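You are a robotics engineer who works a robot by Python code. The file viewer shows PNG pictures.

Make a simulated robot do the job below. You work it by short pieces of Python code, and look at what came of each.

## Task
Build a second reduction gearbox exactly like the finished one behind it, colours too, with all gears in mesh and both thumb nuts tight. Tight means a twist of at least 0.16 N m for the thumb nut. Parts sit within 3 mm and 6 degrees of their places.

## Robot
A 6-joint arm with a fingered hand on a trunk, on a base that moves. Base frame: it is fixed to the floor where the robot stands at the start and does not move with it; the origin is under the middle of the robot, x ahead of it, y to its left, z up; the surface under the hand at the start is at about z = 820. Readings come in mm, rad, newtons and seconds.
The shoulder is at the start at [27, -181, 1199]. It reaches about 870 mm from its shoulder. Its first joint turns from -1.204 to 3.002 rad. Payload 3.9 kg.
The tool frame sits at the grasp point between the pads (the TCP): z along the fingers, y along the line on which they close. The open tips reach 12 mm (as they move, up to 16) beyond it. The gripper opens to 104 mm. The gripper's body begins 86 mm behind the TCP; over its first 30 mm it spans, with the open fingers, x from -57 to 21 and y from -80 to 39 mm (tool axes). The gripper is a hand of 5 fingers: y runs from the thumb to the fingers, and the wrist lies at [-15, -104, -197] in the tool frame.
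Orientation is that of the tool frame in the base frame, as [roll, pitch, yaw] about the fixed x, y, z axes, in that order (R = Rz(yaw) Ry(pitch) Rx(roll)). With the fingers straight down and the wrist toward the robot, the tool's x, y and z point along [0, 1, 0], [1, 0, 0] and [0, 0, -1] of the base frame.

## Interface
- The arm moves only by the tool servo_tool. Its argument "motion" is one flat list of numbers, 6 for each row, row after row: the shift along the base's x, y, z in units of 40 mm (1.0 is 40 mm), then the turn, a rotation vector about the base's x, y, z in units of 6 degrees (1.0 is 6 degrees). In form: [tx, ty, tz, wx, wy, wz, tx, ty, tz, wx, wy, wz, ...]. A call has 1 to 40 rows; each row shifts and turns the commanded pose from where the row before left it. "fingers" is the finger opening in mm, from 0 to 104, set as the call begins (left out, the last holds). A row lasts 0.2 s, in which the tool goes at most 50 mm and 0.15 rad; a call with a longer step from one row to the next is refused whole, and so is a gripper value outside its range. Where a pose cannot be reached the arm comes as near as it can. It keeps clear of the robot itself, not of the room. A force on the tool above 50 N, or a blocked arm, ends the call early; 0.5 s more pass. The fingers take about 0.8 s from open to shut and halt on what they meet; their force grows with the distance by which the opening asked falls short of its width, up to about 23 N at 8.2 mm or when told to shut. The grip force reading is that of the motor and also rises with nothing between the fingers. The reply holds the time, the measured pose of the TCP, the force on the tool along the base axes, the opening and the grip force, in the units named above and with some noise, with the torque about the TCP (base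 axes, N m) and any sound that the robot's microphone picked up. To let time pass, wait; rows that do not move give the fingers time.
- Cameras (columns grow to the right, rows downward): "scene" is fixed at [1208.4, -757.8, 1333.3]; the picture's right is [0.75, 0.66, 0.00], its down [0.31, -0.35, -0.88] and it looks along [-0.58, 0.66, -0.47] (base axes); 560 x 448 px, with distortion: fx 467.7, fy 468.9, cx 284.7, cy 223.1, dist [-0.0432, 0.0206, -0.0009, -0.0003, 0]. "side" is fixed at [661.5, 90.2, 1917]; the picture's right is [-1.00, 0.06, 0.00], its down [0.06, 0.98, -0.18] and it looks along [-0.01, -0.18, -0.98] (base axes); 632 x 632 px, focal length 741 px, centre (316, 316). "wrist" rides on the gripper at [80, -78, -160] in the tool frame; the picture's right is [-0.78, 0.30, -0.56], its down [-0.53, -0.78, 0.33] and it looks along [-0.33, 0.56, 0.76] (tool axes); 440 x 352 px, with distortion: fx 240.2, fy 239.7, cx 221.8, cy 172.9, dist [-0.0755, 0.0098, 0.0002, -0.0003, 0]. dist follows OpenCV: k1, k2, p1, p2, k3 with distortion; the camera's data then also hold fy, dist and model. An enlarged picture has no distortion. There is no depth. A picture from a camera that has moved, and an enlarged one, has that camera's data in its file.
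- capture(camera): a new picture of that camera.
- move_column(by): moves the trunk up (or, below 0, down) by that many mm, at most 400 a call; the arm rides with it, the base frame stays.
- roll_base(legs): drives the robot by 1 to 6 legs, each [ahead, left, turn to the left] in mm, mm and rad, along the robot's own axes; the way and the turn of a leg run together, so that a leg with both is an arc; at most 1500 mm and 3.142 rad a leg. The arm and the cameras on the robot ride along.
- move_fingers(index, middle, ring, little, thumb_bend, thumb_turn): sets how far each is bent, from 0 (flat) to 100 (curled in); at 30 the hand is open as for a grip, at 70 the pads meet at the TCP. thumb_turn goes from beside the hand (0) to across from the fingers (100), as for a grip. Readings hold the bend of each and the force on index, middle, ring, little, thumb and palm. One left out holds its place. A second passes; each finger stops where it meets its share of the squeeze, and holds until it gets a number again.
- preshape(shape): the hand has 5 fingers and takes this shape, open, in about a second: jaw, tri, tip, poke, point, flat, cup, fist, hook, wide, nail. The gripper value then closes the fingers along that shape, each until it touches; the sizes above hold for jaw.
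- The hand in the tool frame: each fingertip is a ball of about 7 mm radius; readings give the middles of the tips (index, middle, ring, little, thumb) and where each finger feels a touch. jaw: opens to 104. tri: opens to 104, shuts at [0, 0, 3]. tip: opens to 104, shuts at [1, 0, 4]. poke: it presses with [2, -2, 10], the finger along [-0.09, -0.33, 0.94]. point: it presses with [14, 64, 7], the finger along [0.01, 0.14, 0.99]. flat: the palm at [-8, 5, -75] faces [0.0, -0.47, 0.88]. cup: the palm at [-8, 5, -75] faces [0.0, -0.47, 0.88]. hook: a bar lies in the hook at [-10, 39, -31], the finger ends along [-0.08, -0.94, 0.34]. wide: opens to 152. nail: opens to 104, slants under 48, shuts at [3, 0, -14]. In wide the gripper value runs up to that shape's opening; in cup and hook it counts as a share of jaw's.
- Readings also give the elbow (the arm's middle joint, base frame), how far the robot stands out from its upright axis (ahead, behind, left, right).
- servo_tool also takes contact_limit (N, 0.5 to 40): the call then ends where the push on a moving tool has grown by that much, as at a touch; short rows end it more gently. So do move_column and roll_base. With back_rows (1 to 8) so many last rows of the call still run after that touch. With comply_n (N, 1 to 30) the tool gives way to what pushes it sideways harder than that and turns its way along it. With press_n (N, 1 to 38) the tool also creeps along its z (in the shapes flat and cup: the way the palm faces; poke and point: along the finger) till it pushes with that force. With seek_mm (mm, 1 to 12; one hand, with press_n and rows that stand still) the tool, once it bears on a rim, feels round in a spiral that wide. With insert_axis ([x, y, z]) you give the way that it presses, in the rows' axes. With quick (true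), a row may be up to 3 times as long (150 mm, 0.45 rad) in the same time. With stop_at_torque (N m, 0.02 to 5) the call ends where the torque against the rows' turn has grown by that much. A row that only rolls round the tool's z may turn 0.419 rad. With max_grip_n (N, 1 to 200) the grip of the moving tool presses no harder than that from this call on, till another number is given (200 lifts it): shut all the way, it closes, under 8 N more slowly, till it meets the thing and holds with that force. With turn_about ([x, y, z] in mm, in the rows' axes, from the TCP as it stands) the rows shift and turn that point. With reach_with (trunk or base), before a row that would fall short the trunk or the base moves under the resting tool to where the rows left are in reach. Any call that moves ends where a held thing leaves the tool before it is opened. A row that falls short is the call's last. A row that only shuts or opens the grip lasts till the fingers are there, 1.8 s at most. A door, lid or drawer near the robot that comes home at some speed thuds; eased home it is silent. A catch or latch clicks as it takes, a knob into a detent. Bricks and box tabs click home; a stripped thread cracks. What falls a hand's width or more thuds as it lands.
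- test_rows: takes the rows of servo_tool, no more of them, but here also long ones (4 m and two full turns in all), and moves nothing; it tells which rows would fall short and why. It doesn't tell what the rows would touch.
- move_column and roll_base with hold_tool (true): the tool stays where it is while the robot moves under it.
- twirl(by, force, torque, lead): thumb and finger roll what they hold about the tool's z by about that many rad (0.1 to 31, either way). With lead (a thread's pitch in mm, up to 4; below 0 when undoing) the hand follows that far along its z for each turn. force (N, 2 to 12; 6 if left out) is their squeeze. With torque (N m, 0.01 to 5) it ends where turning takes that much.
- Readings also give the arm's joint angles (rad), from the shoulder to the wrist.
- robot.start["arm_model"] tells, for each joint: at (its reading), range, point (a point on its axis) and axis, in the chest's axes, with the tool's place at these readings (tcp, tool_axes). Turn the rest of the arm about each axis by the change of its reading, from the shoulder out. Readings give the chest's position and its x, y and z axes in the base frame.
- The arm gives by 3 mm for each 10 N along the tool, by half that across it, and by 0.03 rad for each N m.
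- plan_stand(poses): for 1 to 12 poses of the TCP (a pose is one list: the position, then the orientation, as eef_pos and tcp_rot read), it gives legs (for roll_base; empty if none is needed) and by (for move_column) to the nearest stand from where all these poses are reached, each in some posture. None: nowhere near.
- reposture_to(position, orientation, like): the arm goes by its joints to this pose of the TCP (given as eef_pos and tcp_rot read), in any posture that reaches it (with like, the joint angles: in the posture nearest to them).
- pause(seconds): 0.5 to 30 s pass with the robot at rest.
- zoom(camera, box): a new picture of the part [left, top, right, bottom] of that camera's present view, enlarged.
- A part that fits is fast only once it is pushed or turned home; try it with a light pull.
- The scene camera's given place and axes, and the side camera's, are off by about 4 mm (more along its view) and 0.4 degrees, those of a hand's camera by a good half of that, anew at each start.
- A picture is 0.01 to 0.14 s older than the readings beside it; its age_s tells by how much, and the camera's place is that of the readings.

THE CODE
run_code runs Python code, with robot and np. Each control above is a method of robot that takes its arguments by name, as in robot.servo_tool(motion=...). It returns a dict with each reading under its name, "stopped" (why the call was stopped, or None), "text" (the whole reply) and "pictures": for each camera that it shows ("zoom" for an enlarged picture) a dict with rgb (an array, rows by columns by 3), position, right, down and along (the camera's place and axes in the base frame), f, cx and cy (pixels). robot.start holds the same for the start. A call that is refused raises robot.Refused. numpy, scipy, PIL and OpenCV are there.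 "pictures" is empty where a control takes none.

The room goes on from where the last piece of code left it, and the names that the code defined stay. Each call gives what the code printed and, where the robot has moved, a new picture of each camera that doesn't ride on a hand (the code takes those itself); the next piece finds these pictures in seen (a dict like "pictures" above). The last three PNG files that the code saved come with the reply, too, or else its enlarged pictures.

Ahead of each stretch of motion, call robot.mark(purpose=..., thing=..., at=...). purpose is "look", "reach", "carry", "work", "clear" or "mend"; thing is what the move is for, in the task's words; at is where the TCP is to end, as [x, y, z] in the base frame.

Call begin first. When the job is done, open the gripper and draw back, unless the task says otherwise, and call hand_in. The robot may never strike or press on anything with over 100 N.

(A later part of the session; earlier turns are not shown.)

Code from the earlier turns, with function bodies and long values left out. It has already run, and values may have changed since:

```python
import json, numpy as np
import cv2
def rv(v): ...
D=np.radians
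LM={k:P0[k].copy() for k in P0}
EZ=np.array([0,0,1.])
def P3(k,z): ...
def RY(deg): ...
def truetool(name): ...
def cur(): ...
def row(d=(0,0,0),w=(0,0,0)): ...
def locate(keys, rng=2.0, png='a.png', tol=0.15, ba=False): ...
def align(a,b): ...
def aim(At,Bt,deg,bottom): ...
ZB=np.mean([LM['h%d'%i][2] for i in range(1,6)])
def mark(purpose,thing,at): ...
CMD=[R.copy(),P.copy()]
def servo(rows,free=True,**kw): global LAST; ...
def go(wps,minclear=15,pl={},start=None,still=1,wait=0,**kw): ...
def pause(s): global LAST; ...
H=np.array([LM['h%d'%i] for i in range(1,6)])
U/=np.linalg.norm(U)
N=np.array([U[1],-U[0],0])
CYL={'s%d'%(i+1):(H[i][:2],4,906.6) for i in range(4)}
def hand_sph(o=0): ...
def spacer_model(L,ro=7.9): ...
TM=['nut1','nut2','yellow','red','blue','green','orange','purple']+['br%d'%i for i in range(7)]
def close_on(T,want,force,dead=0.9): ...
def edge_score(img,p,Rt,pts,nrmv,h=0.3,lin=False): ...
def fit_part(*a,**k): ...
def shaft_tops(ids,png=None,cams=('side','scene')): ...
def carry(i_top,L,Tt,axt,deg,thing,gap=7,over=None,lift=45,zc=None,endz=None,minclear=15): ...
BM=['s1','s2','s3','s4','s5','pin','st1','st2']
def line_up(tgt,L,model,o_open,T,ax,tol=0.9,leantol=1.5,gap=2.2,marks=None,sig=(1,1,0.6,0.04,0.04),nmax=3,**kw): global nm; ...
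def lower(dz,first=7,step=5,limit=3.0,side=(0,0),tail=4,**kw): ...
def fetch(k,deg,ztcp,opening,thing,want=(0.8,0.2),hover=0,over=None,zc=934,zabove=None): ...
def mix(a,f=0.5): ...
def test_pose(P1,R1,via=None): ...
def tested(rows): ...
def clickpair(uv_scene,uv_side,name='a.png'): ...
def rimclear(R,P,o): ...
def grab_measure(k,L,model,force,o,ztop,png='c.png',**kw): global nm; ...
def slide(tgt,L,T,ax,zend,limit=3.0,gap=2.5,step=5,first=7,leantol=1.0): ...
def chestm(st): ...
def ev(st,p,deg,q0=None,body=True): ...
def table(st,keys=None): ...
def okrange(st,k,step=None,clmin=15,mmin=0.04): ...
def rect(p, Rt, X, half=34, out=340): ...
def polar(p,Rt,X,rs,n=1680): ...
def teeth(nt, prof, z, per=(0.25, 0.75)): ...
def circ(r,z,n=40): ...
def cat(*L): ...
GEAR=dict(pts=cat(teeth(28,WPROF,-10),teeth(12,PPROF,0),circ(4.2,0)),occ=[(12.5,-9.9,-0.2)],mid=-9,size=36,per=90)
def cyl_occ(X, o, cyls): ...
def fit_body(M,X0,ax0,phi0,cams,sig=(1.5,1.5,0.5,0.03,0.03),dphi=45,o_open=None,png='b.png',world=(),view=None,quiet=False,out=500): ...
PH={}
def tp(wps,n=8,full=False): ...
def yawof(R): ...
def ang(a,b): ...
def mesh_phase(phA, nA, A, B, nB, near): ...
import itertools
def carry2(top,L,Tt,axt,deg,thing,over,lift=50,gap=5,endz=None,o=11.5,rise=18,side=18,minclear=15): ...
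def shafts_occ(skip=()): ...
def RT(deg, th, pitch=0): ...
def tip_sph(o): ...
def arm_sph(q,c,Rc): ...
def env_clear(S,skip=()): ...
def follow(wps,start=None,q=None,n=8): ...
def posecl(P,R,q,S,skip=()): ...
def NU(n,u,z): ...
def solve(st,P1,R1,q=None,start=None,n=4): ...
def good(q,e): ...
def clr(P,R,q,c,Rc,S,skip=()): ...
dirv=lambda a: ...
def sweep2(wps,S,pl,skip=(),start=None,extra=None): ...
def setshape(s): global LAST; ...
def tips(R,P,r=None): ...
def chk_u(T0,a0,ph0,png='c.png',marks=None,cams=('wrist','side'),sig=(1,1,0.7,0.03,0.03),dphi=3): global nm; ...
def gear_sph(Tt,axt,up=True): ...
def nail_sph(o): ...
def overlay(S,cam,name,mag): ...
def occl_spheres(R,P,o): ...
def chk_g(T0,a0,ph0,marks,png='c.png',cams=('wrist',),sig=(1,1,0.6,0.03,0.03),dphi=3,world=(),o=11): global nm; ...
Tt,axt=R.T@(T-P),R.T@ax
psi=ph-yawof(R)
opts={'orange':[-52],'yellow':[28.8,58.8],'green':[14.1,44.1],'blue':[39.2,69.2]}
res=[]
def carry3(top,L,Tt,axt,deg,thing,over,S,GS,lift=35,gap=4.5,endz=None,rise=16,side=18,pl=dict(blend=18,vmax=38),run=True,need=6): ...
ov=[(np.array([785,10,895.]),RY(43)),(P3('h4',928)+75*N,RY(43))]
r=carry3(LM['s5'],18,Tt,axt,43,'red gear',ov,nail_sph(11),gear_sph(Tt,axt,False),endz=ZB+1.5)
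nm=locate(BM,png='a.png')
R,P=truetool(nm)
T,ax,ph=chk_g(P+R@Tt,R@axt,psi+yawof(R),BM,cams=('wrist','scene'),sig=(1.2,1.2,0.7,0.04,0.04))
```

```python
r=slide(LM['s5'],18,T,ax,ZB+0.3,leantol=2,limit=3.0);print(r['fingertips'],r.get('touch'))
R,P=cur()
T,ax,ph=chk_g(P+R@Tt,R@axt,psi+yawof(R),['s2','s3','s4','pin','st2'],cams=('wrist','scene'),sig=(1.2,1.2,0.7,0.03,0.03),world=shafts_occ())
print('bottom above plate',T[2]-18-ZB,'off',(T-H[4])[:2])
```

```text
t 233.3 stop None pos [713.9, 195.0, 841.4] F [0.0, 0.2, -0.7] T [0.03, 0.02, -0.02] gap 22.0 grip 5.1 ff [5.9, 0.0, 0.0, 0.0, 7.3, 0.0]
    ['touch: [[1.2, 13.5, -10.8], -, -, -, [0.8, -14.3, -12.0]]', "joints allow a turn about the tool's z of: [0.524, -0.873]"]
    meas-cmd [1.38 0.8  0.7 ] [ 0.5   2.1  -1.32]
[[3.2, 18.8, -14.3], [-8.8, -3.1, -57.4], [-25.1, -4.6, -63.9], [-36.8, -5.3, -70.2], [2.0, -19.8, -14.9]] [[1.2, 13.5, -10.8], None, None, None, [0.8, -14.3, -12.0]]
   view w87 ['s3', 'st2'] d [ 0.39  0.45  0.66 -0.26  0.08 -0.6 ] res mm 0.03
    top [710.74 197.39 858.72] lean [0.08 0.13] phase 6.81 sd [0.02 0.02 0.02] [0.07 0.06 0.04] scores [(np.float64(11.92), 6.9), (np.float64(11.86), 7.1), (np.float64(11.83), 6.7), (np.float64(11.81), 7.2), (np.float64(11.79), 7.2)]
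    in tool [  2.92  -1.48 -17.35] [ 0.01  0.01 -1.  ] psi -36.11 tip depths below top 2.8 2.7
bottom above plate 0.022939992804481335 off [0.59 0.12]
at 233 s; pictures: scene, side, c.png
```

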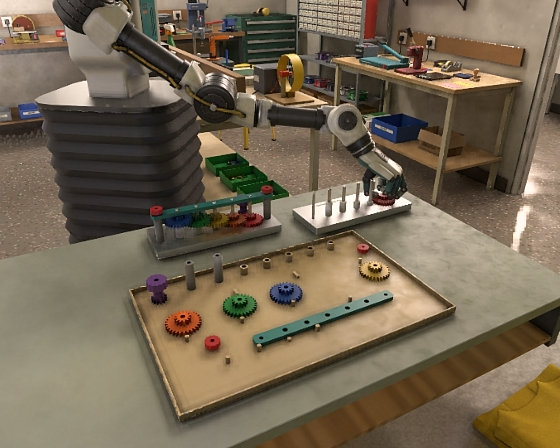

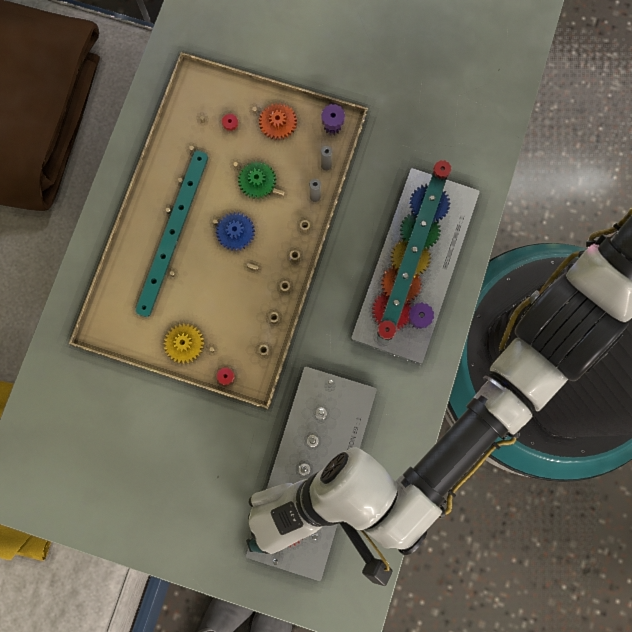

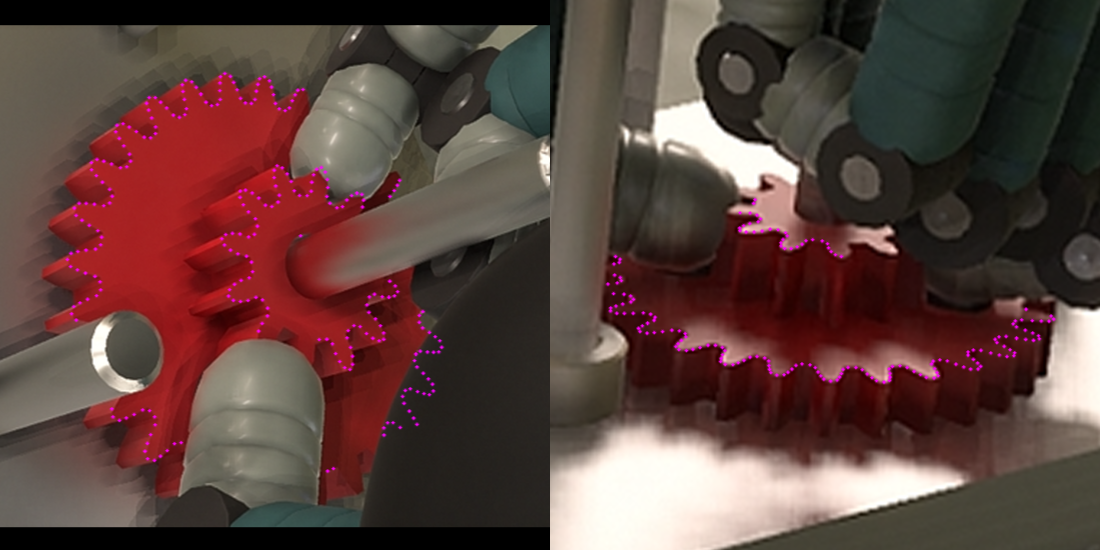

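```python
PLACED={'red':ph}
def fetch3(k,deg,over,thing,want=(2.6,-1.0),zface=832.6,hover=3.0,opening=33,up=916,away=1.5,run=True,above=50,last=None,S=None,pl=dict(blend=20,vmax=44,wmax=0.14)):
    R,P=CMD;Rg=RY(deg);G=P3(k,zface-7.2+hover)-Rg@np.array([want[0],want[1],0]);s=-away*R[:,0]
    wps=[(np.r_[(P+s)[:2],P[2]+8],R),(np.r_[(P+s)[:2],up+14],R)]+over+[(G+[0,0,above],Rg),(G,Rg)]
    sweep2(wps,nail_sph(opening/2) if S is None else S,pl,skip=[k,'w'+k]+(last or []))
    if not run: return
    mark('reach',thing,G-[0,0,hover])
    r=go(wps,pl=pl,wait=1,still=2,fingers=opening,minclear=10);print(r['fingertips']);return r
ov=[(np.array([770,60,945.]),RY(38)),(np.array([770,-200,935.]),RY(-5)),(np.array([715,-370,900.]),RY(-45))]
fetch3('orange',-52,ov,'orange gear',last=['s5'],run=False)
```

```text
23 hand (9.6, 's4', 25, 0) arm (52.6, 'model', 13, 14) qmin [ 0.02 -0.25  0.7  -0.43 -1.72  0.26] qmax [ 0.8   0.81  1.54  0.18 -0.88  1.76] dq 0.14 every row is in reach
at 233 s; pictures: scene, side
```

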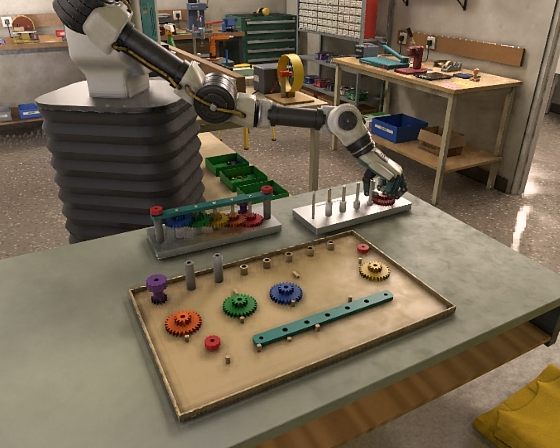

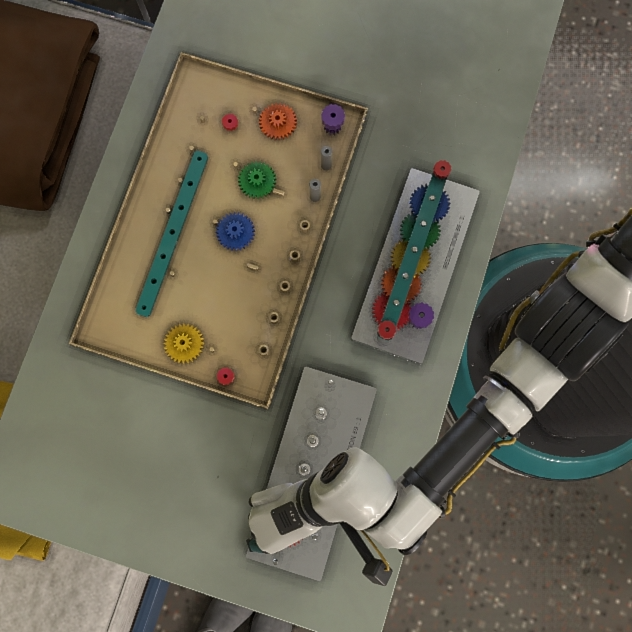

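```python
r=fetch3('orange',-52,ov,'orange gear',last=['s5'])
shaft_tops([1,2,3,4,5])
T5,a5,PLACED['red']=fit_body(GEAR,P3('h5',ZB+18),EZ,PLACED['red'],('side','scene'),sig=(0.4,0.4,0.4,0.01,0.01),dphi=3,world=shafts_occ(),png='a.png',out=400)
T,ax,ph=chk_g(LM['orange'],EZ,PH['orange'],[m for m in TM if m!='orange'],sig=(0.7,0.7,0.2,0.005,0.005),dphi=2,o=16.5)
```

```text
23 hand (9.6, 's4', 25, 0) arm (52.6, 'model', 13, 14) qmin [ 0.02 -0.25  0.7  -0.43 -1.72  0.26] qmax [ 0.8   0.81  1.54  0.18 -0.88  1.76] dq 0.14 every row is in reach
t 239.3 stop None pos [688.4, -412.9, 827.7] F [-0.8, 0.1, -1.5] T [0.0, 0.03, -0.01] gap 33.3 grip 0.0 ff [0.0, 0.0, 0.0, 0.0, 0.0, 0.1]
    ['mean force: [-0.69, -0.18, 0.4]', "joints allow a turn about the tool's z of: [1.222, -1.571]"]
    meas-cmd [0.71 0.42 0.3 ] [-3.15 -3.18  4.5 ]
   rows 26 margin 0.15 clear 48 off [0.71 0.42 0.3 ] [-3.15 -3.18  4.5 ]
[[2.6, 24.2, -13.9], [-9.0, -4.2, -46.7], [-24.9, -7.2, -55.3], [-35.8, -7.8, -61.2], [2.4, -23.7, -14.2]]
shaft 1 top off [-0.06  0.08] z tri 906.4
shaft 2 top off [0.2  0.09] z tri 906.5
shaft 3 top off [ 0.06 -0.  ] z tri 906.7
shaft 4 top off [0.22 0.14] z tri 906.5
shaft 5 top off [0.31 0.  ] z tri 906.6
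    top [710.73 197.24 858.55] lean [-0.04 -0.04] phase 7.35 sd [0.01 0.01 0.01] [0.04 0.04 0.02] scores [(np.float64(16.09), 7.3), (np.float64(16.05), 7.2), (np.float64(16.03), 7.3), (np.float64(16.02), 7.3), (np.float64(16.01), 7.4)]
   view w88 ['nut1', 'green', 'purple', 'br0'] d [ 1.28  0.91  1.87 -0.38 -0.15  0.32] res mm 0.09
    top [ 690.04 -411.09  842.36] lean [0.03 0.19] phase 2.24 sd [0.03 0.06 0.1 ] [0.08 0.08 0.04] scores [(np.float64(6.79), 2.3), (np.float64(6.78), 2.4), (np.float64(6.77), 2.3), (np.float64(6.72), 2.6), (np.float64(6.68), 2.3)]
    in tool [  3.55  -0.8  -13.71] [ 0.  0. -1.] psi 53.96 tip depths below top -0.2 -0.5
at 239 s; pictures: scene, side, a.png, c.png
```

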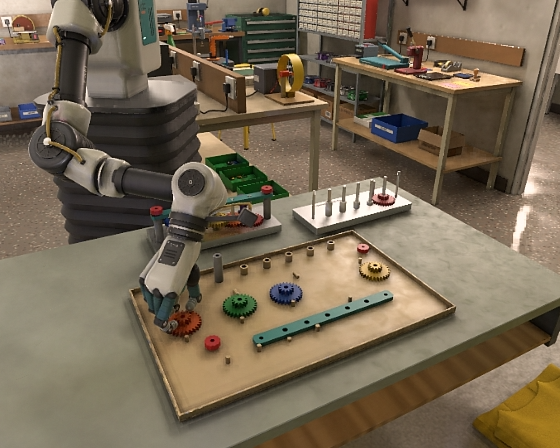

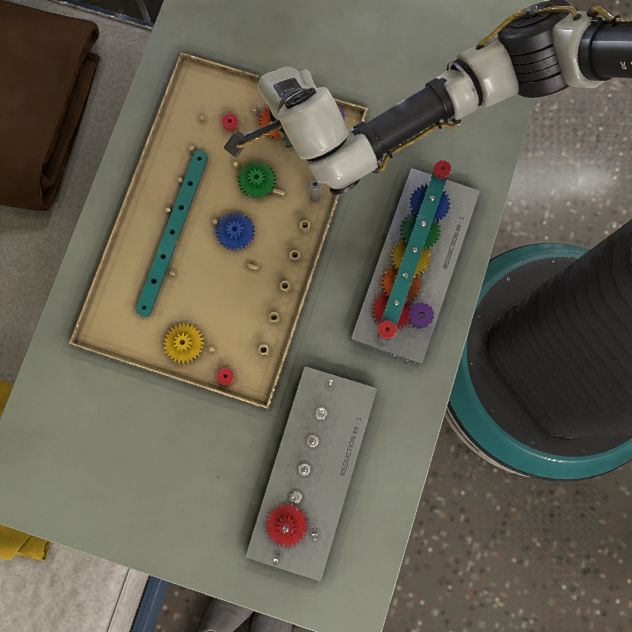

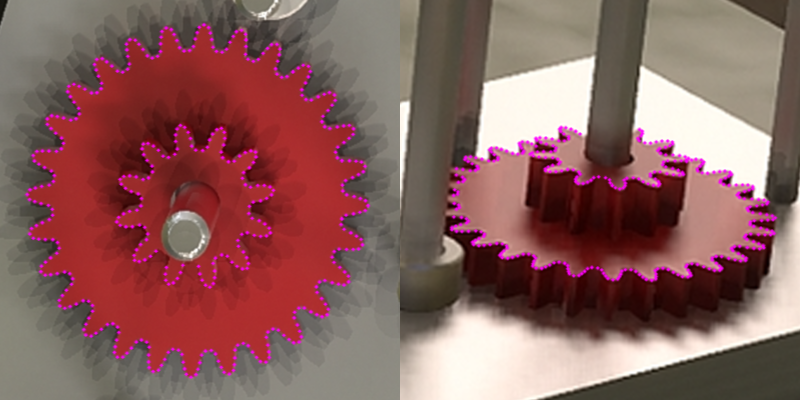

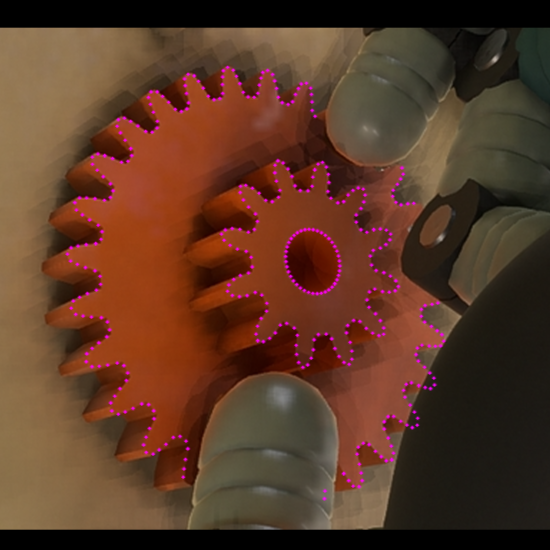

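```python
def nail_grip(k,T,ph,want=(2.8,-0.8),ztop=-17.0,dead=0.5):
    R,P=truetool(nm);t=R.T@(T-P);d=t[:2]-want;d=np.where(abs(d)<dead,0,d*0.85);d=R@np.r_[d,0];dz=max(t[2]-ztop-0.8,0.5)
    r=servo(row(d*0.65+[0,0,-dz/2])+row(d*0.35+[0,0,-dz/2])+row()*2,press_n=2.5);print(r['fingertips'],r.get('touch'))
    r=servo(row()*3,fingers=0,max_grip_n=5,press_n=2.5);print(r['fingertips'],r.get('touch'))
    if k in TM: TM.remove(k)
    CYL.pop(k,None);CYL.pop('w'+k,None)
    T,ax,ph=chk_g(T,EZ,ph,TM,sig=(1.2,1.2,0.3,0.01,0.01));R,P=truetool(nm)
    return R.T@(T-P),R.T@ax,ph-yawof(R)
Tt,axt,psi=nail_grip('orange',T,ph)
dgo=mesh_phase(PLACED['red'],12,T5,H[3],28,psi+43.5)-psi;print('place yaw',dgo)
ov=[(np.array([725,-350,895.]),RY(-42)),(np.array([775,-180,915.]),RY(0)),(np.array([785,20,920.]),RY(40)),(P3('h3',928)+75*N,RY(dgo))]
carry3(LM['s4'],18,Tt,axt,dgo,'orange gear',ov,nail_sph(11),gear_sph(Tt,axt,False),run=False)
```

```text
t 240.3 stop None pos [688.2, -412.9, 824.9] F [-0.6, -0.3, 4.5] T [-0.05, -0.05, 0.0] gap 33.3 grip 0.1 ff [3.2, 0.1, 0.0, 0.0, 0.2, 0.1]
    ['mean force: [-0.45, -0.72, 2.95]', 'touch: [[6.1, 20.0, -6.3], -, -, -, -]', "joints allow a turn about the tool's z of: [1.222, -1.571]"]
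[[2.2, 23.2, -13.9], [-9.0, -4.2, -46.7], [-24.9, -7.2, -55.3], [-35.8, -7.8, -61.2], [2.4, -23.7, -14.2]] [[6.1, 20.0, -6.3], None, None, None, None]
t 241.4 stop None pos [688.6, -412.5, 824.8] F [-0.3, 1.0, 2.5] T [-0.02, 0.0, -0.03] gap 23.3 grip 5.0 ff [4.2, 0.0, 0.0, 0.1, 4.2, 0.1]
    ['mean force: [-0.05, 0.08, 2.57]', 'touch: [[2.2, 12.6, -10.8], -, -, -, [1.2, -15.3, -14.3]]', "joints allow a turn about the tool's z of: [1.222, -1.571]"]
[[3.2, 17.9, -13.4], [-8.4, -3.5, -50.2], [-24.8, -7.5, -58.5], [-35.5, -8.1, -64.1], [1.7, -20.3, -14.5]] [[2.2, 12.6, -10.8], None, None, None, [1.2, -15.3, -14.3]]
   view w89 ['nut1', 'green', 'purple', 'br0'] d [ 2.53  0.7   0.97 -0.44 -0.    2.54] res mm 0.09
    top [ 689.87 -410.33  842.31] lean [-0.2   0.17] phase 3.27 sd [0.04 0.08 0.12] [0.11 0.11 0.06] scores [(np.float64(6.49), 3.1), (np.float64(6.48), 3.3), (np.float64(6.45), 3.4), (np.float64(6.42), 3.2), (np.float64(6.4), 3.1)]
    in tool [  3.08  -1.5  -17.49] [-0. -0. -1.] psi 54.97 tip depths below top 4.1 3.0
place yaw 46.07822046933776
22 hand (15.3, 'pg0', 2, 0) arm (43.2, 'model', 14, 7) qmin [ 0.04 -0.23  1.13 -0.33 -1.7   0.15] qmax [ 0.73  0.75  1.5   0.11 -1.19  1.74] dq 0.12 every row is in reach
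22 hand (5.8, 'pg0', 17, 0) arm (43.2, 'model', 14, 7) qmin [ 0.04 -0.23  1.13 -0.33 -1.7   0.15] qmax [ 0.73  0.75  1.5   0.11 -1.19  1.74] dq 0.12 every row is in reach
at 241 s; pictures: scene, side, c.png
```

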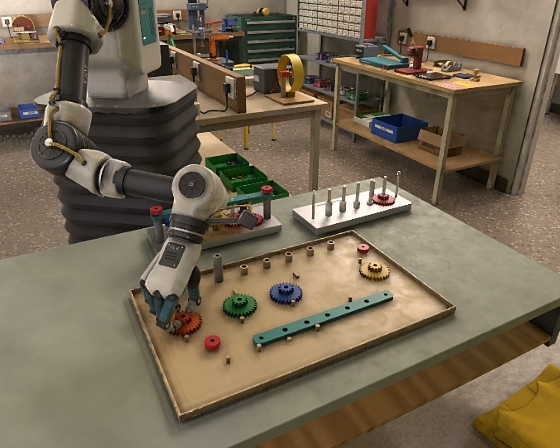

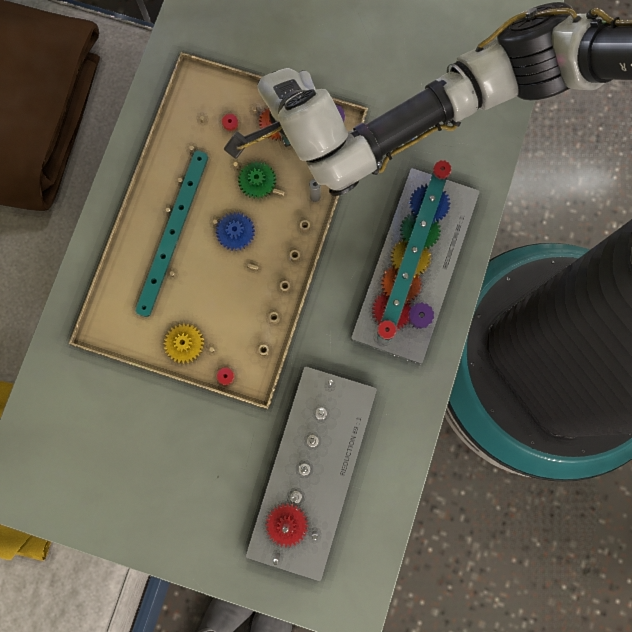

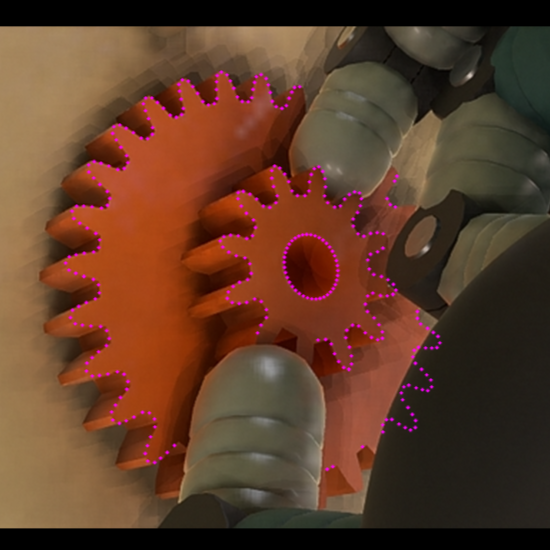

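```python
r=carry3(LM['s4'],18,Tt,axt,dgo,'orange gear',ov,nail_sph(11),gear_sph(Tt,axt,False),endz=ZB+10.5)
R,P=cur()
T,ax,ph=chk_g(P+R@Tt,R@axt,psi+yawof(R),['s1','s2','s3','s5','pin','st2'],cams=('wrist','scene'),sig=(1.2,1.2,0.7,0.04,0.04))
want=mesh_phase(PLACED['red'],12,T5,H[3],28,ph)
print('off',LM['s4']-(T-18*ax),np.degrees(ax[:2]),'phase error',ph-want)
```

```text
22 hand (15.3, 'pg0', 2, 0) arm (43.2, 'model', 14, 7) qmin [ 0.04 -0.23  1.13 -0.33 -1.7   0.15] qmax [ 0.73  0.75  1.5   0.11 -1.19  1.74] dq 0.12 every row is in reach
22 hand (5.8, 'pg0', 17, 0) arm (43.2, 'model', 14, 7) qmin [ 0.04 -0.23  1.13 -0.33 -1.7   0.15] qmax [ 0.73  0.75  1.5   0.11 -1.19  1.74] dq 0.12 every row is in reach
t 246.4 stop None pos [698.2, 157.5, 913.0] F [0.3, 0.1, -1.0] T [0.0, 0.0, 0.01] gap 21.9 grip 5.0 ff [4.4, 0.0, 0.0, 0.0, 4.6, 0.0]
    ['mean force: [0.08, -0.08, -0.53]', 'touch: [[1.1, 12.6, -11.7], -, -, -, [1.1, -14.0, -13.1]]', "joints allow a turn about the tool's z of: [0.175, -1.396]"]
    meas-cmd [-0.48 -0.65  1.43] [-1.9   1.98 -5.91]
   rows 24 margin 0.17 clear 42 off [-0.48 -0.65  1.43] [-1.9   1.98 -5.91]
[[3.2, 17.9, -13.4], [-9.3, -3.2, -55.8], [-24.7, -6.0, -64.5], [-35.3, -7.0, -68.6], [2.0, -19.2, -14.3]] [[1.1, 12.6, -11.7], None, None, None, [1.1, -14.0, -13.1]]
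   view w90 ['st2'] d [ 0.14  0.01  0.03 -0.02  0.11  0.02] res mm 0.00
    top [696.47 158.37 929.75] lean [1.15 0.47] phase 101.55 sd [0.02 0.01 0.02] [0.06 0.05 0.03] scores [(np.float64(13.28), 101.7), (np.float64(13.25), 101.6), (np.float64(13.24), 101.4), (np.float64(13.13), 101.4), (np.float64(13.1), 101.8)]
    in tool [  2.87  -0.8  -16.61] [-0.    0.02 -1.  ] psi 55.80 tip depths below top 2.9 2.7
off [-0.07  1.42 -5.16] [1.15 0.47] phase error 0.49907825001380957
at 246 s; pictures: scene, side, c.png
```

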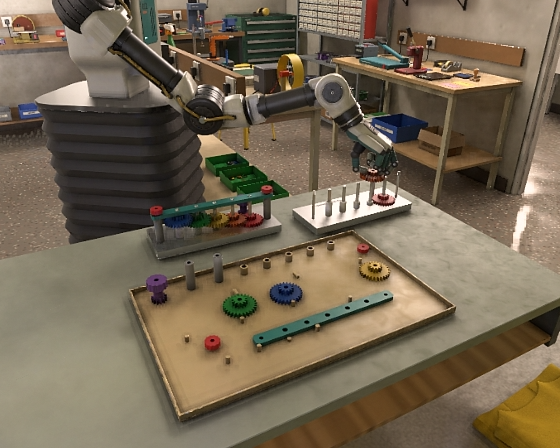

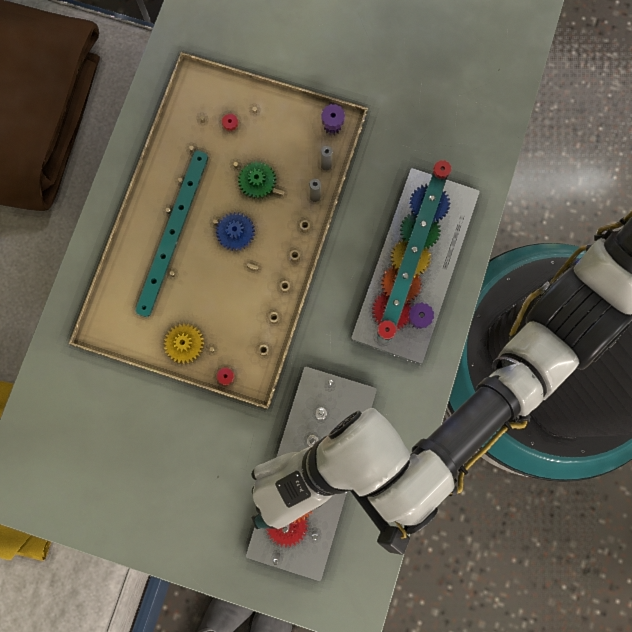

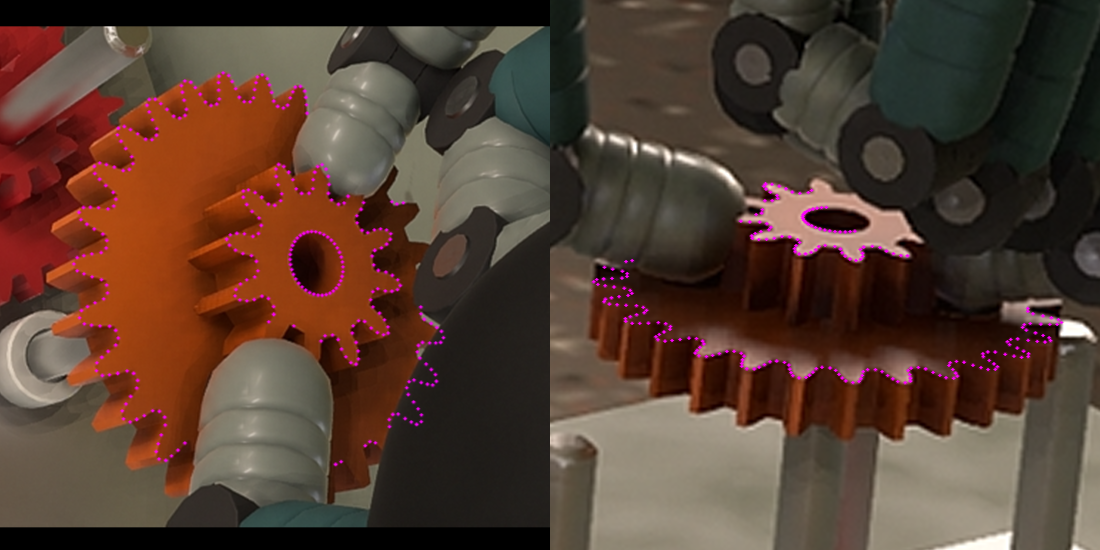

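```python
def slide2(tgt,L,T,ax,zend,dyaw=0,limit=2.5,gap=2.2,step=5,first=7,leantol=2.0,zslow=None):
    A=T-L*ax;e=tgt-A;R,P=truetool(nm);Q=align(ax,EZ)
    if np.linalg.norm(cv2.Rodrigues(Q)[0])<D(leantol): Q=np.eye(3)
    Q=rv([0,0,D(dyaw)])@Q;w=cv2.Rodrigues(Q)[0].ravel()
    goal=A+[e[0]*0.9,e[1]*0.9,e[2]+gap];d=goal+Q@(P-A)-P
    rows=row(d/2,w/2)*2+row()+row([0,0,-first/2])*2;z=goal[2]-first
    z1=zend+4 if zslow is None else zslow
    n=int(np.ceil((z-z1)/step));rows+=row([0,0,-(z-z1)/n])*n
    m=int(np.ceil((z1-zend)/3));rows+=row([0,0,-(z1-zend)/m])*m+row()
    return servo(tested(rows),contact_limit=limit)
r=slide2(LM['s4'],18,T,ax,ZB+9+0.2,dyaw=-0.5,zslow=ZB+21);print(r['fingertips'],r.get('touch'))
R,P=cur()
T,ax,ph=chk_g(P+R@Tt,R@axt,ph,['s2','s3','s5','pin','st2'],cams=('wrist','scene'),sig=(1.2,1.2,0.9,0.03,0.03),world=shafts_occ())
print('bottom above plate',T[2]-18-ZB,'off',(T-H[3])[:2],'phase error',ph-want)
```

```text
t 250.8 stop stopped in row 19: the force on the tool changed by as much as was asked; the commanded pose now lies on the row's line, as far along as the tool got pos [698.1, 158.8, 849.6] F [0.9, -0.2, 0.7] T [-0.02, 0.02, -0.03] gap 21.3 grip 4.7 ff [5.3, 0.0, 0.0, 0.1, 7.0, 0.0]
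    ['touch: [[1.1, 12.6, -11.2], -, -, -, [1.7, -15.2, -12.0]]', "joints allow a turn about the tool's z of: [0.873, -1.222]", "stopped in row 19: the force on the tool changed by as much as was asked; the commanded pose now lies on the row's line, as far along as the tool got"]
[[3.1, 17.4, -13.9], [-9.2, -2.3, -57.2], [-25.0, -5.2, -63.7], [-36.8, -5.9, -69.9], [2.6, -19.9, -14.9]] [[1.1, 12.6, -11.2], None, None, None, [1.7, -15.2, -12.0]]
   view w91 ['s2', 's5', 'st2'] d [ 1.61 -0.57  0.52 -0.21  0.54 -1.09] res mm 0.11
    top [696.47 160.53 867.55] lean [0.48 0.38] phase 98.71 sd [0.02 0.01 0.02] [0.07 0.06 0.04] scores [(np.float64(12.01), 98.8), (np.float64(11.95), 98.7), (np.float64(11.85), 98.8), (np.float64(11.81), 98.9), (np.float64(10.44), 99.9)]
    in tool [  3.36  -1.65 -17.27] [ 0.    0.01 -1.  ] psi 53.38 tip depths below top 3.2 2.5
bottom above plate 8.857650194262646 off [0.66 1.03] phase error -2.3436209868996087
at 251 s; pictures: scene, side, c.png
```

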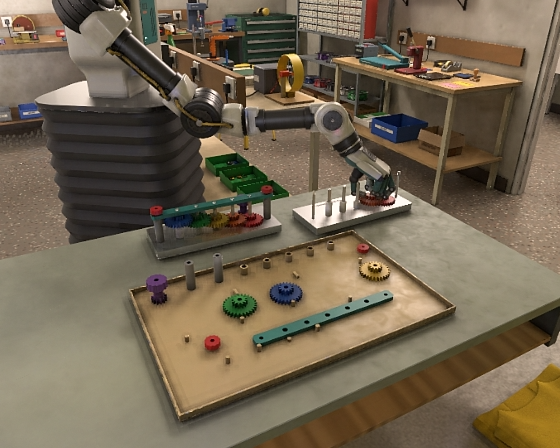

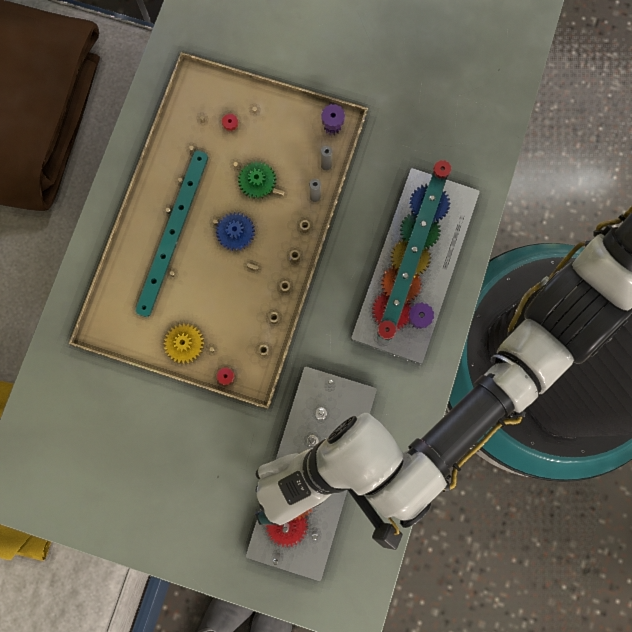

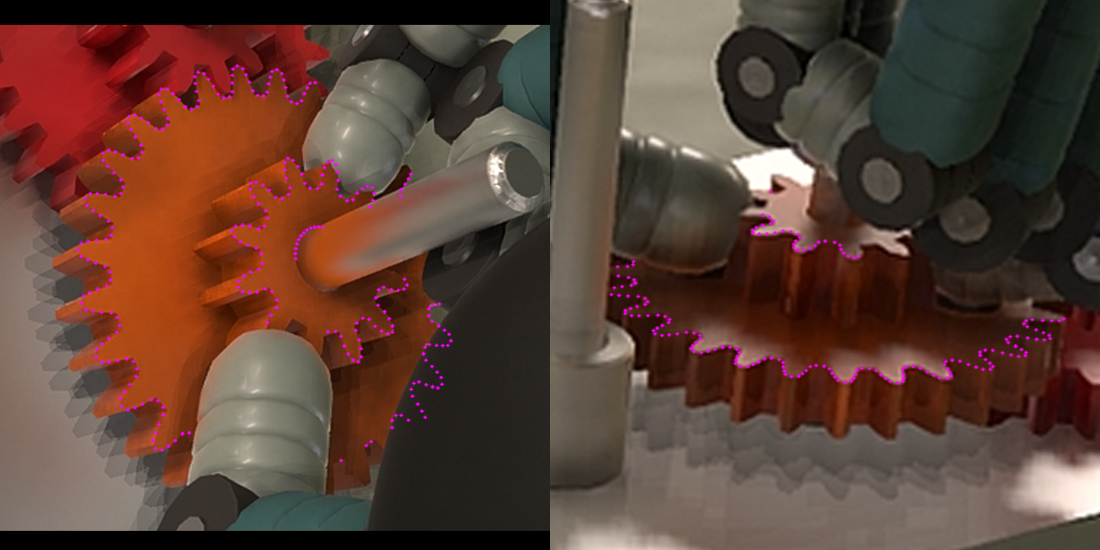

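```python
def chain(phA,ks,ids,opts,mid):
    for combo in itertools.product(*[opts[k] for k in ks]):
        a=phA;ys=[]
        for k,pk,i in zip(ks,combo,ids):
            ps=PH[k]-pk+0.3;b=mesh_phase(a,12,H[i],H[i-1],28,ps+mid[i]);ys.append(b-ps);a=b
        print(combo,np.round(ys,1))
MID={4:43.5,3:47.5,2:47.5,1:45.5}
chain(99.5,['yellow','green','blue'],[3,2,1],opts,MID)
for dg in (28.8,58.8):
    ov=[(P3('h3',935)+85*N-20*U,RY((46+dg)/2)),]
    fetch3('yellow',dg,ov,'yellow gear',last=['s4','spc4'],run=False)
```

```text
(28.8, 14.1, 39.2) [42.5 52.  48. ]
(28.8, 14.1, 69.2) [42.5 52.  39.4]
(28.8, 44.1, 39.2) [42.5 43.4 51.6]
(28.8, 44.1, 69.2) [42.5 43.4 43.1]
(58.8, 14.1, 39.2) [46.8 50.2 48.7]
(58.8, 14.1, 69.2) [46.8 50.2 40.2]
(58.8, 44.1, 39.2) [46.8 41.6 39.6]
(58.8, 44.1, 69.2) [46.8 41.6 43.8]
13 hand (9.6, 'pg7', 8, 12) arm (68.8, 'model', 14, 12) qmin [ 0.66 -0.23  0.59 -0.34 -1.28  0.23] qmax [ 0.83  0.24  1.21 -0.01 -0.8   0.31] dq 0.14 every row is in reach
13 hand (8.3, 'rim', 2, 12) arm (82.7, 'model', 14, 7) qmin [ 0.66 -0.23  0.32 -0.34 -1.29 -0.59] qmax [ 1.02  0.33  1.24  0.52 -0.78  0.28] dq 0.21 every row is in reach
at 251 s; pictures: scene, side
```

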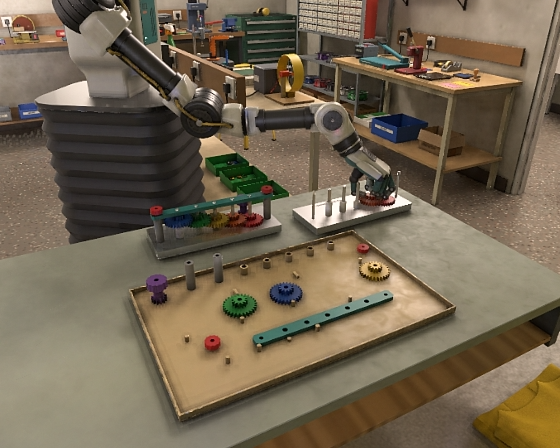

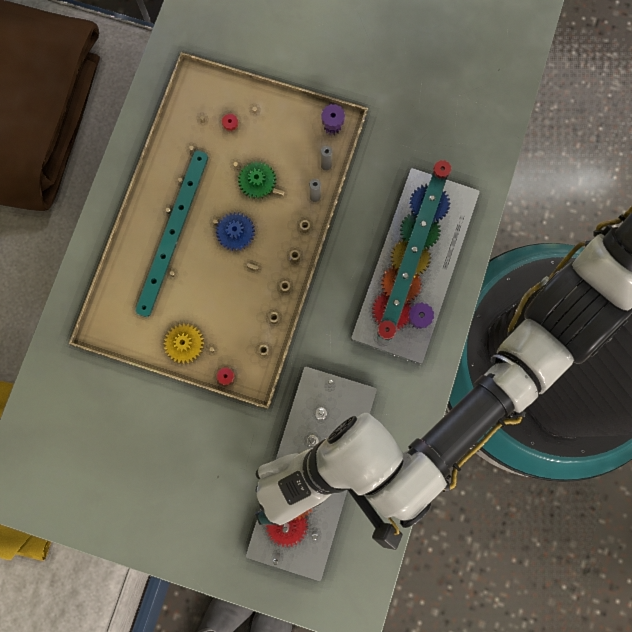

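```python
ov=[(P3('h3',935)+85*N-20*U,RY(39)),]
r=fetch3('yellow',28.8,ov,'yellow gear',last=['s4','spc4'])
shaft_tops([1,2,3,4,5])
T4,a4,PLACED['orange']=fit_body(GEAR,P3('h4',ZB+27),EZ,99.5,('side','scene'),sig=(0.4,0.4,0.4,0.01,0.01),dphi=4,world=shafts_occ(),png='a.png',out=500)
T,ax,ph=chk_g(LM['yellow'],EZ,PH['yellow'],[m for m in TM if m!='yellow'],sig=(0.7,0.7,0.2,0.005,0.005),dphi=2,o=16.5)
```

```text
13 hand (9.6, 'pg7', 8, 12) arm (68.8, 'model', 14, 12) qmin [ 0.66 -0.23  0.59 -0.34 -1.28  0.23] qmax [ 0.83  0.24  1.21 -0.01 -0.8   0.31] dq 0.14 every row is in reach
t 254.8 stop None pos [850.9, -75.7, 827.2] F [-0.1, -0.2, 0.0] T [0.02, -0.01, 0.01] gap 32.0 grip 0.0 ff [0.1, 0.0, 0.0, 0.1, 0.0, 0.0]
    ['mean force: [0.05, 0.4, 0.23]', "joints allow a turn about the tool's z of: [0.524, -0.524]"]
    meas-cmd [ 0.76 -2.05 -1.16] [-2.41  2.34 -2.09]
   rows 16 margin 0.17 clear 69 off [ 0.76 -2.05 -1.16] [-2.41  2.34 -2.09]
[[1.9, 22.6, -14.3], [-9.2, -2.4, -46.3], [-24.5, -7.5, -56.4], [-35.7, -8.3, -62.4], [2.3, -24.5, -14.7]]
shaft 1 top off [ 0.05 -0.06] z tri 905.9
shaft 2 top off [0.24 0.03] z tri 906.6
shaft 3 top off [ 0.07 -0.02] z tri 906.7
shaft 4 top off [1.2  1.53] z tri 906.7
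shaft 5 top off [ 0.3  -0.11] z tri 906.6
    top [696.29 160.01 867.49] lean [-0.16 -0.21] phase 98.83 sd [0.01 0.01 0.01] [0.04 0.04 0.02] scores [(np.float64(16.06), 98.8), (np.float64(16.04), 98.8), (np.float64(16.0), 98.8), (np.float64(15.99), 98.9), (np.float64(15.93), 98.7)]
   view w92 no marks
    top [848.18 -69.22 842.58] lean [-0.1   0.05] phase 22.99 sd [0.06 0.04 0.11] [0.08 0.08 0.04] scores [(np.float64(7.14), 23.1), (np.float64(7.13), 23.0), (np.float64(7.13), 23.0), (np.float64(7.12), 23.2), (np.float64(7.09), 23.2)]
    in tool [  5.8   -1.68 -15.3 ] [ 0. -0. -1.] psi -5.66 tip depths below top 1.1 0.5
at 255 s; pictures: scene, side, a.png, c.png
```

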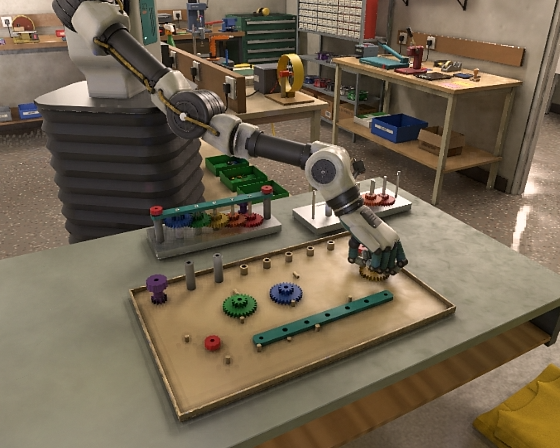

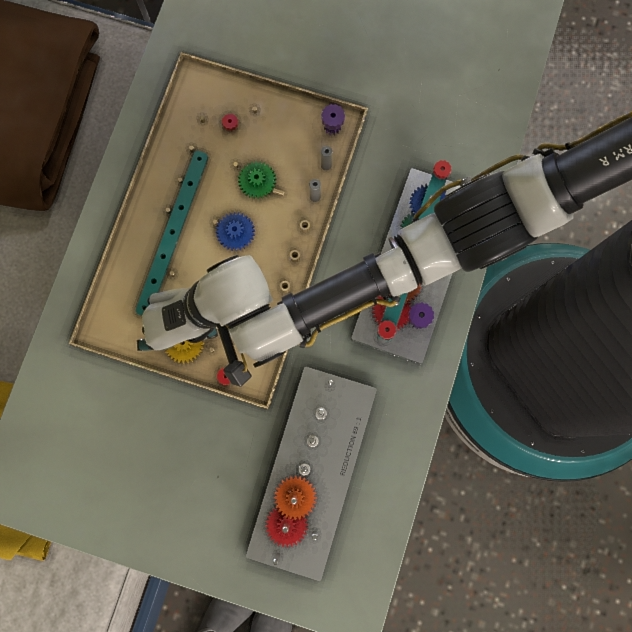

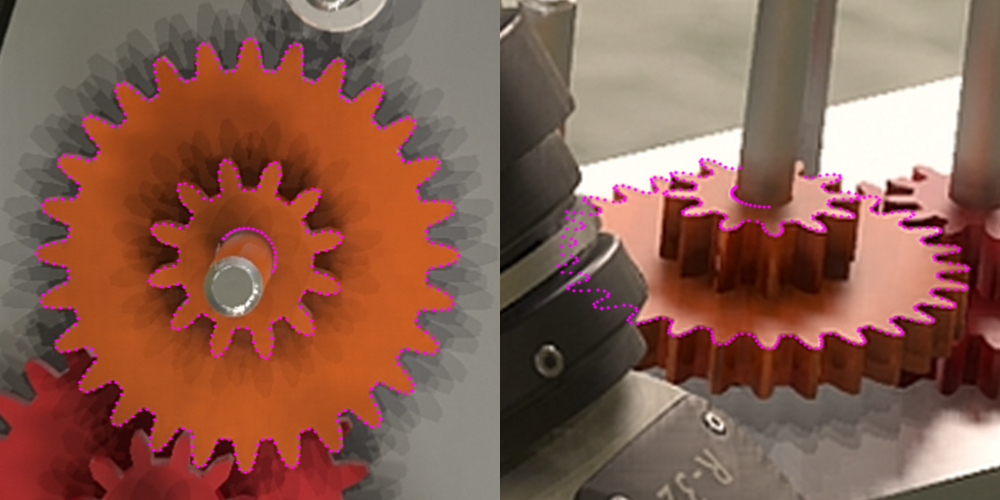

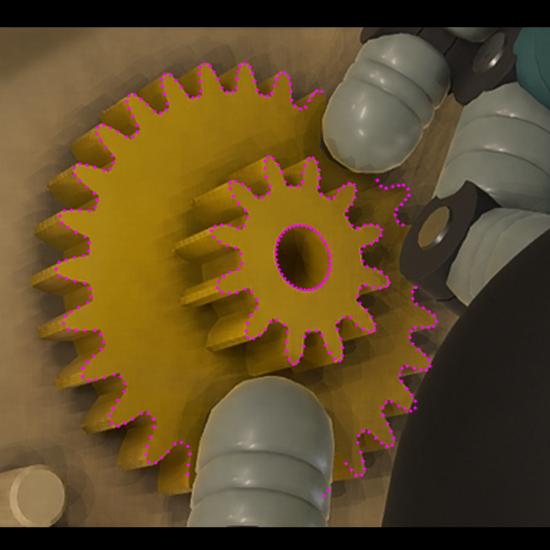

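```python
def nail_grip(k,T,ph,want=(2.8,-0.8),ztop=-17.0,dead=0.5):
    R,P=truetool(nm);t=R.T@(T-P);d=t[:2]-want;d=np.where(abs(d)<dead,0,d*0.85);d=R@np.r_[d,0];dz=max(t[2]-ztop-0.8,0.5)
    if np.linalg.norm(d)>1.3: servo(row(d)+row());d=d*0
    r=servo(row(d*0.65+[0,0,-dz/2])+row(d*0.35+[0,0,-dz/2])+row()*2,press_n=2.5);print(r['fingertips'],r.get('touch'))
    r=servo(row()*3,fingers=0,max_grip_n=5,press_n=2.5);print(r['fingertips'],r.get('touch'))
    if k in TM: TM.remove(k)
    CYL.pop(k,None);CYL.pop('w'+k,None)
    T,ax,ph=chk_g(T,EZ,ph,TM,sig=(1.2,1.2,0.3,0.01,0.01));R,P=truetool(nm)
    return R.T@(T-P),R.T@ax,ph-yawof(R)
Tt,axt,psi=nail_grip('yellow',T,ph)
CYL['gred']=(H[4][:2],30,ZB+8);CYL['pred']=(H[4][:2],14,ZB+18);CYL['gorange']=(H[3][:2],30,ZB+17);CYL['porange']=(H[3][:2],14,ZB+27)
dgo=mesh_phase(PLACED['orange'],12,T4,H[2],28,psi+46)-psi;print('place yaw',dgo)
ov=[(P3('h2',922)+110*N,RY(dgo-3))]
carry3(LM['s3'],18,Tt,axt,dgo,'yellow gear',ov,nail_sph(11),gear_sph(Tt,axt,False),run=False)
```

```text
t 256.1 stop None pos [850.8, -71.4, 827.2] F [-0.2, 0.2, -0.9] T [0.0, 0.02, -0.01] gap 32.0 grip 0.0 ff [0.0, 0.0, 0.0, 0.0, 0.0, 0.0]
    ["joints allow a turn about the tool's z of: [0.524, -0.524]"]
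    meas-cmd [ 1.48 -0.03 -0.64] [-2.6   1.4  -0.86]
t 257.0 stop None pos [849.9, -72.3, 825.0] F [0.1, -0.2, 3.1] T [0.02, 0.0, 0.0] gap 32.7 grip 0.0 ff [1.8, 0.0, 0.0, 0.0, 0.5, 0.0]
    ['mean force: [-0.36, -0.16, 1.4]', 'touch: [[6.2, 18.5, -6.8], -, -, -, [2.7, -24.4, -7.1]]', "joints allow a turn about the tool's z of: [0.524, -0.524]"]
[[1.9, 22.6, -14.3], [-9.2, -2.4, -46.3], [-24.5, -7.5, -56.4], [-35.7, -8.3, -62.4], [2.3, -24.5, -14.7]] [[6.2, 18.5, -6.8], None, None, None, [2.7, -24.4, -7.1]]
t 258.1 stop None pos [849.7, -72.1, 824.8] F [0.0, -0.7, 3.3] T [0.03, -0.1, -0.02] gap 22.9 grip 5.5 ff [6.5, 0.0, 0.0, 0.0, 5.4, 0.1]
    ['mean force: [-0.22, -0.14, 2.57]', 'touch: [[3.0, 12.9, -9.7], -, -, -, [1.4, -15.6, -13.2]]', "joints allow a turn about the tool's z of: [0.524, -0.524]"]
[[3.3, 17.7, -13.8], [-8.7, -2.7, -49.2], [-25.5, -7.2, -58.1], [-36.2, -7.6, -64.3], [2.4, -19.8, -15.6]] [[3.0, 12.9, -9.7], None, None, None, [1.4, -15.6, -13.2]]
   view w93 no marks
    top [848.4  -70.42 841.39] lean [-0.18 -0.13] phase 23.78 sd [0.08 0.06 0.14] [0.12 0.11 0.06] scores [(np.float64(6.63), 23.7), (np.float64(6.62), 23.6), (np.float64(6.6), 23.9), (np.float64(6.59), 24.1), (np.float64(6.58), 23.8)]
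    in tool [  2.64  -1.92 -17.68] [-0. -0. -1.] psi -4.97 tip depths below top 3.9 2.0
place yaw 41.738136595174765
12 hand (9.4, 'pg7', 9, 0) arm (67.1, 'model', 14, 3) qmin [ 0.58 -0.23  0.61 -0.36 -1.3   0.23] qmax [ 0.83  0.23  1.33 -0.03 -0.81  0.32] dq 0.14 every row is in reach
12 hand (6.3, 'table', 6, 0) arm (67.1, 'model', 14, 3) qmin [ 0.58 -0.23  0.61 -0.36 -1.3   0.23] qmax [ 0.83  0.23  1.33 -0.03 -0.81  0.32] dq 0.14 every row is in reach
at 258 s; pictures: scene, side, c.png
```

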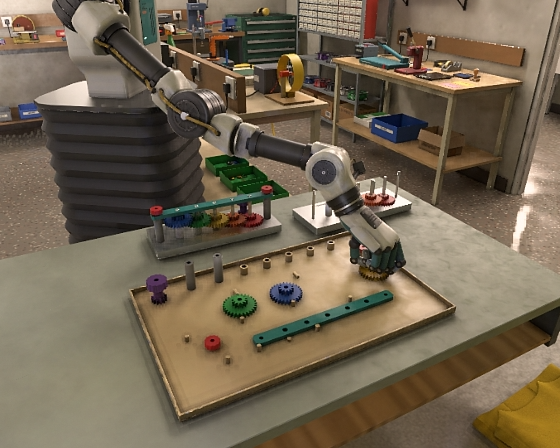

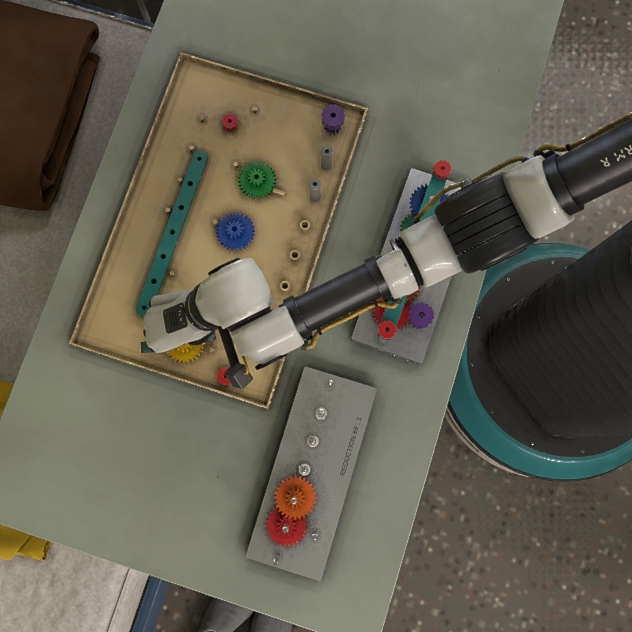

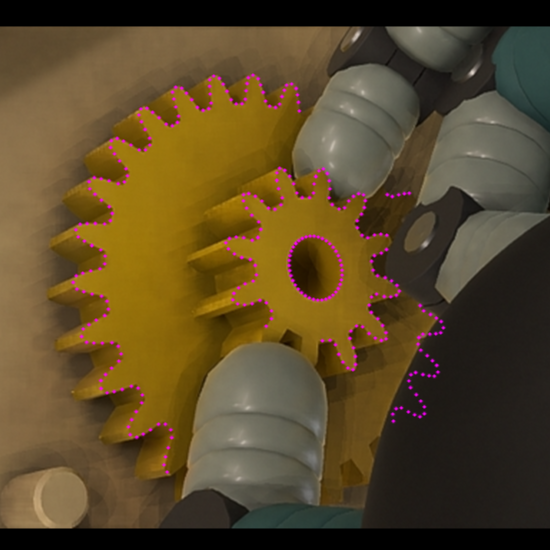

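```python
def relax(Tt): return np.array([0.5*Tt[0]+0.5*2.9,0.4*Tt[1]+0.6*-0.6,Tt[2]+0.5]),np.array([0,0.015,-1])/np.hypot(0.015,1)
Tt,axt=relax(Tt)
r=carry3(LM['s3'],18,Tt,axt,dgo,'yellow gear',ov,nail_sph(11),gear_sph(Tt,axt,False),endz=ZB+19.5)
R,P=cur()
T,ax,ph=chk_g(P+R@Tt,R@axt,psi+yawof(R),['s1','s2','s4','s5','pin','st2'],cams=('wrist','scene'),sig=(1.2,1.2,0.7,0.04,0.04))
want=mesh_phase(PLACED['orange'],12,T4,H[2],28,ph)
print('off',LM['s3']-(T-18*ax),np.degrees(ax[:2]),'phase error',ph-want)
```

```text
12 hand (9.4, 'pg7', 9, 0) arm (67.1, 'model', 14, 3) qmin [ 0.57 -0.23  0.61 -0.36 -1.29  0.23] qmax [ 0.83  0.23  1.35 -0.03 -0.81  0.32] dq 0.14 every row is in reach
12 hand (5.5, 'table', 15, 0) arm (67.1, 'model', 14, 3) qmin [ 0.57 -0.23  0.61 -0.36 -1.29  0.23] qmax [ 0.83  0.23  1.35 -0.03 -0.81  0.32] dq 0.14 every row is in reach
t 261.1 stop None pos [683.1, 116.9, 909.8] F [0.4, 0.4, -0.3] T [0.0, -0.01, -0.01] gap 21.0 grip 5.1 ff [4.8, 0.0, 0.1, 0.1, 5.6, 0.0]
    ['mean force: [-0.16, 0.39, -0.41]', 'touch: [[1.7, 13.0, -10.8], -, -, -, [0.4, -13.8, -11.8]]', "joints allow a turn about the tool's z of: [0.0, -1.745]"]
    meas-cmd [-1.45 -2.55 -2.33] [-1.57  3.08  1.29]
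   rows 14 margin 0.17 clear 67 off [-1.45 -2.55 -2.33] [-1.57  3.08  1.29]
[[3.0, 18.2, -13.6], [-9.8, -2.4, -57.0], [-24.6, -6.2, -64.3], [-35.6, -5.7, -69.2], [1.8, -19.3, -14.5]] [[1.7, 13.0, -10.8], None, None, None, [0.4, -13.8, -11.8]]
   view w94 ['s1', 's4', 's5', 'st2'] d [ 0.41 -1.21  1.23  0.76  0.54  0.8 ] res mm 0.18
    top [681.37 120.35 925.95] lean [0.81 0.8 ] phase 36.85 sd [0.02 0.01 0.02] [0.07 0.05 0.03] scores [(np.float64(13.57), 36.7), (np.float64(13.49), 37.2), (np.float64(13.33), 36.5), (np.float64(13.3), 37.0), (np.float64(12.84), 36.6)]
    in tool [  2.99  -1.01 -16.78] [ 0.01  0.03 -1.  ] psi -4.92 tip depths below top 2.6 2.8
off [ 0.49  1.68 -1.36] [0.81 0.8 ] phase error 0.08891592972919682
at 261 s; pictures: scene, side, c.png
```

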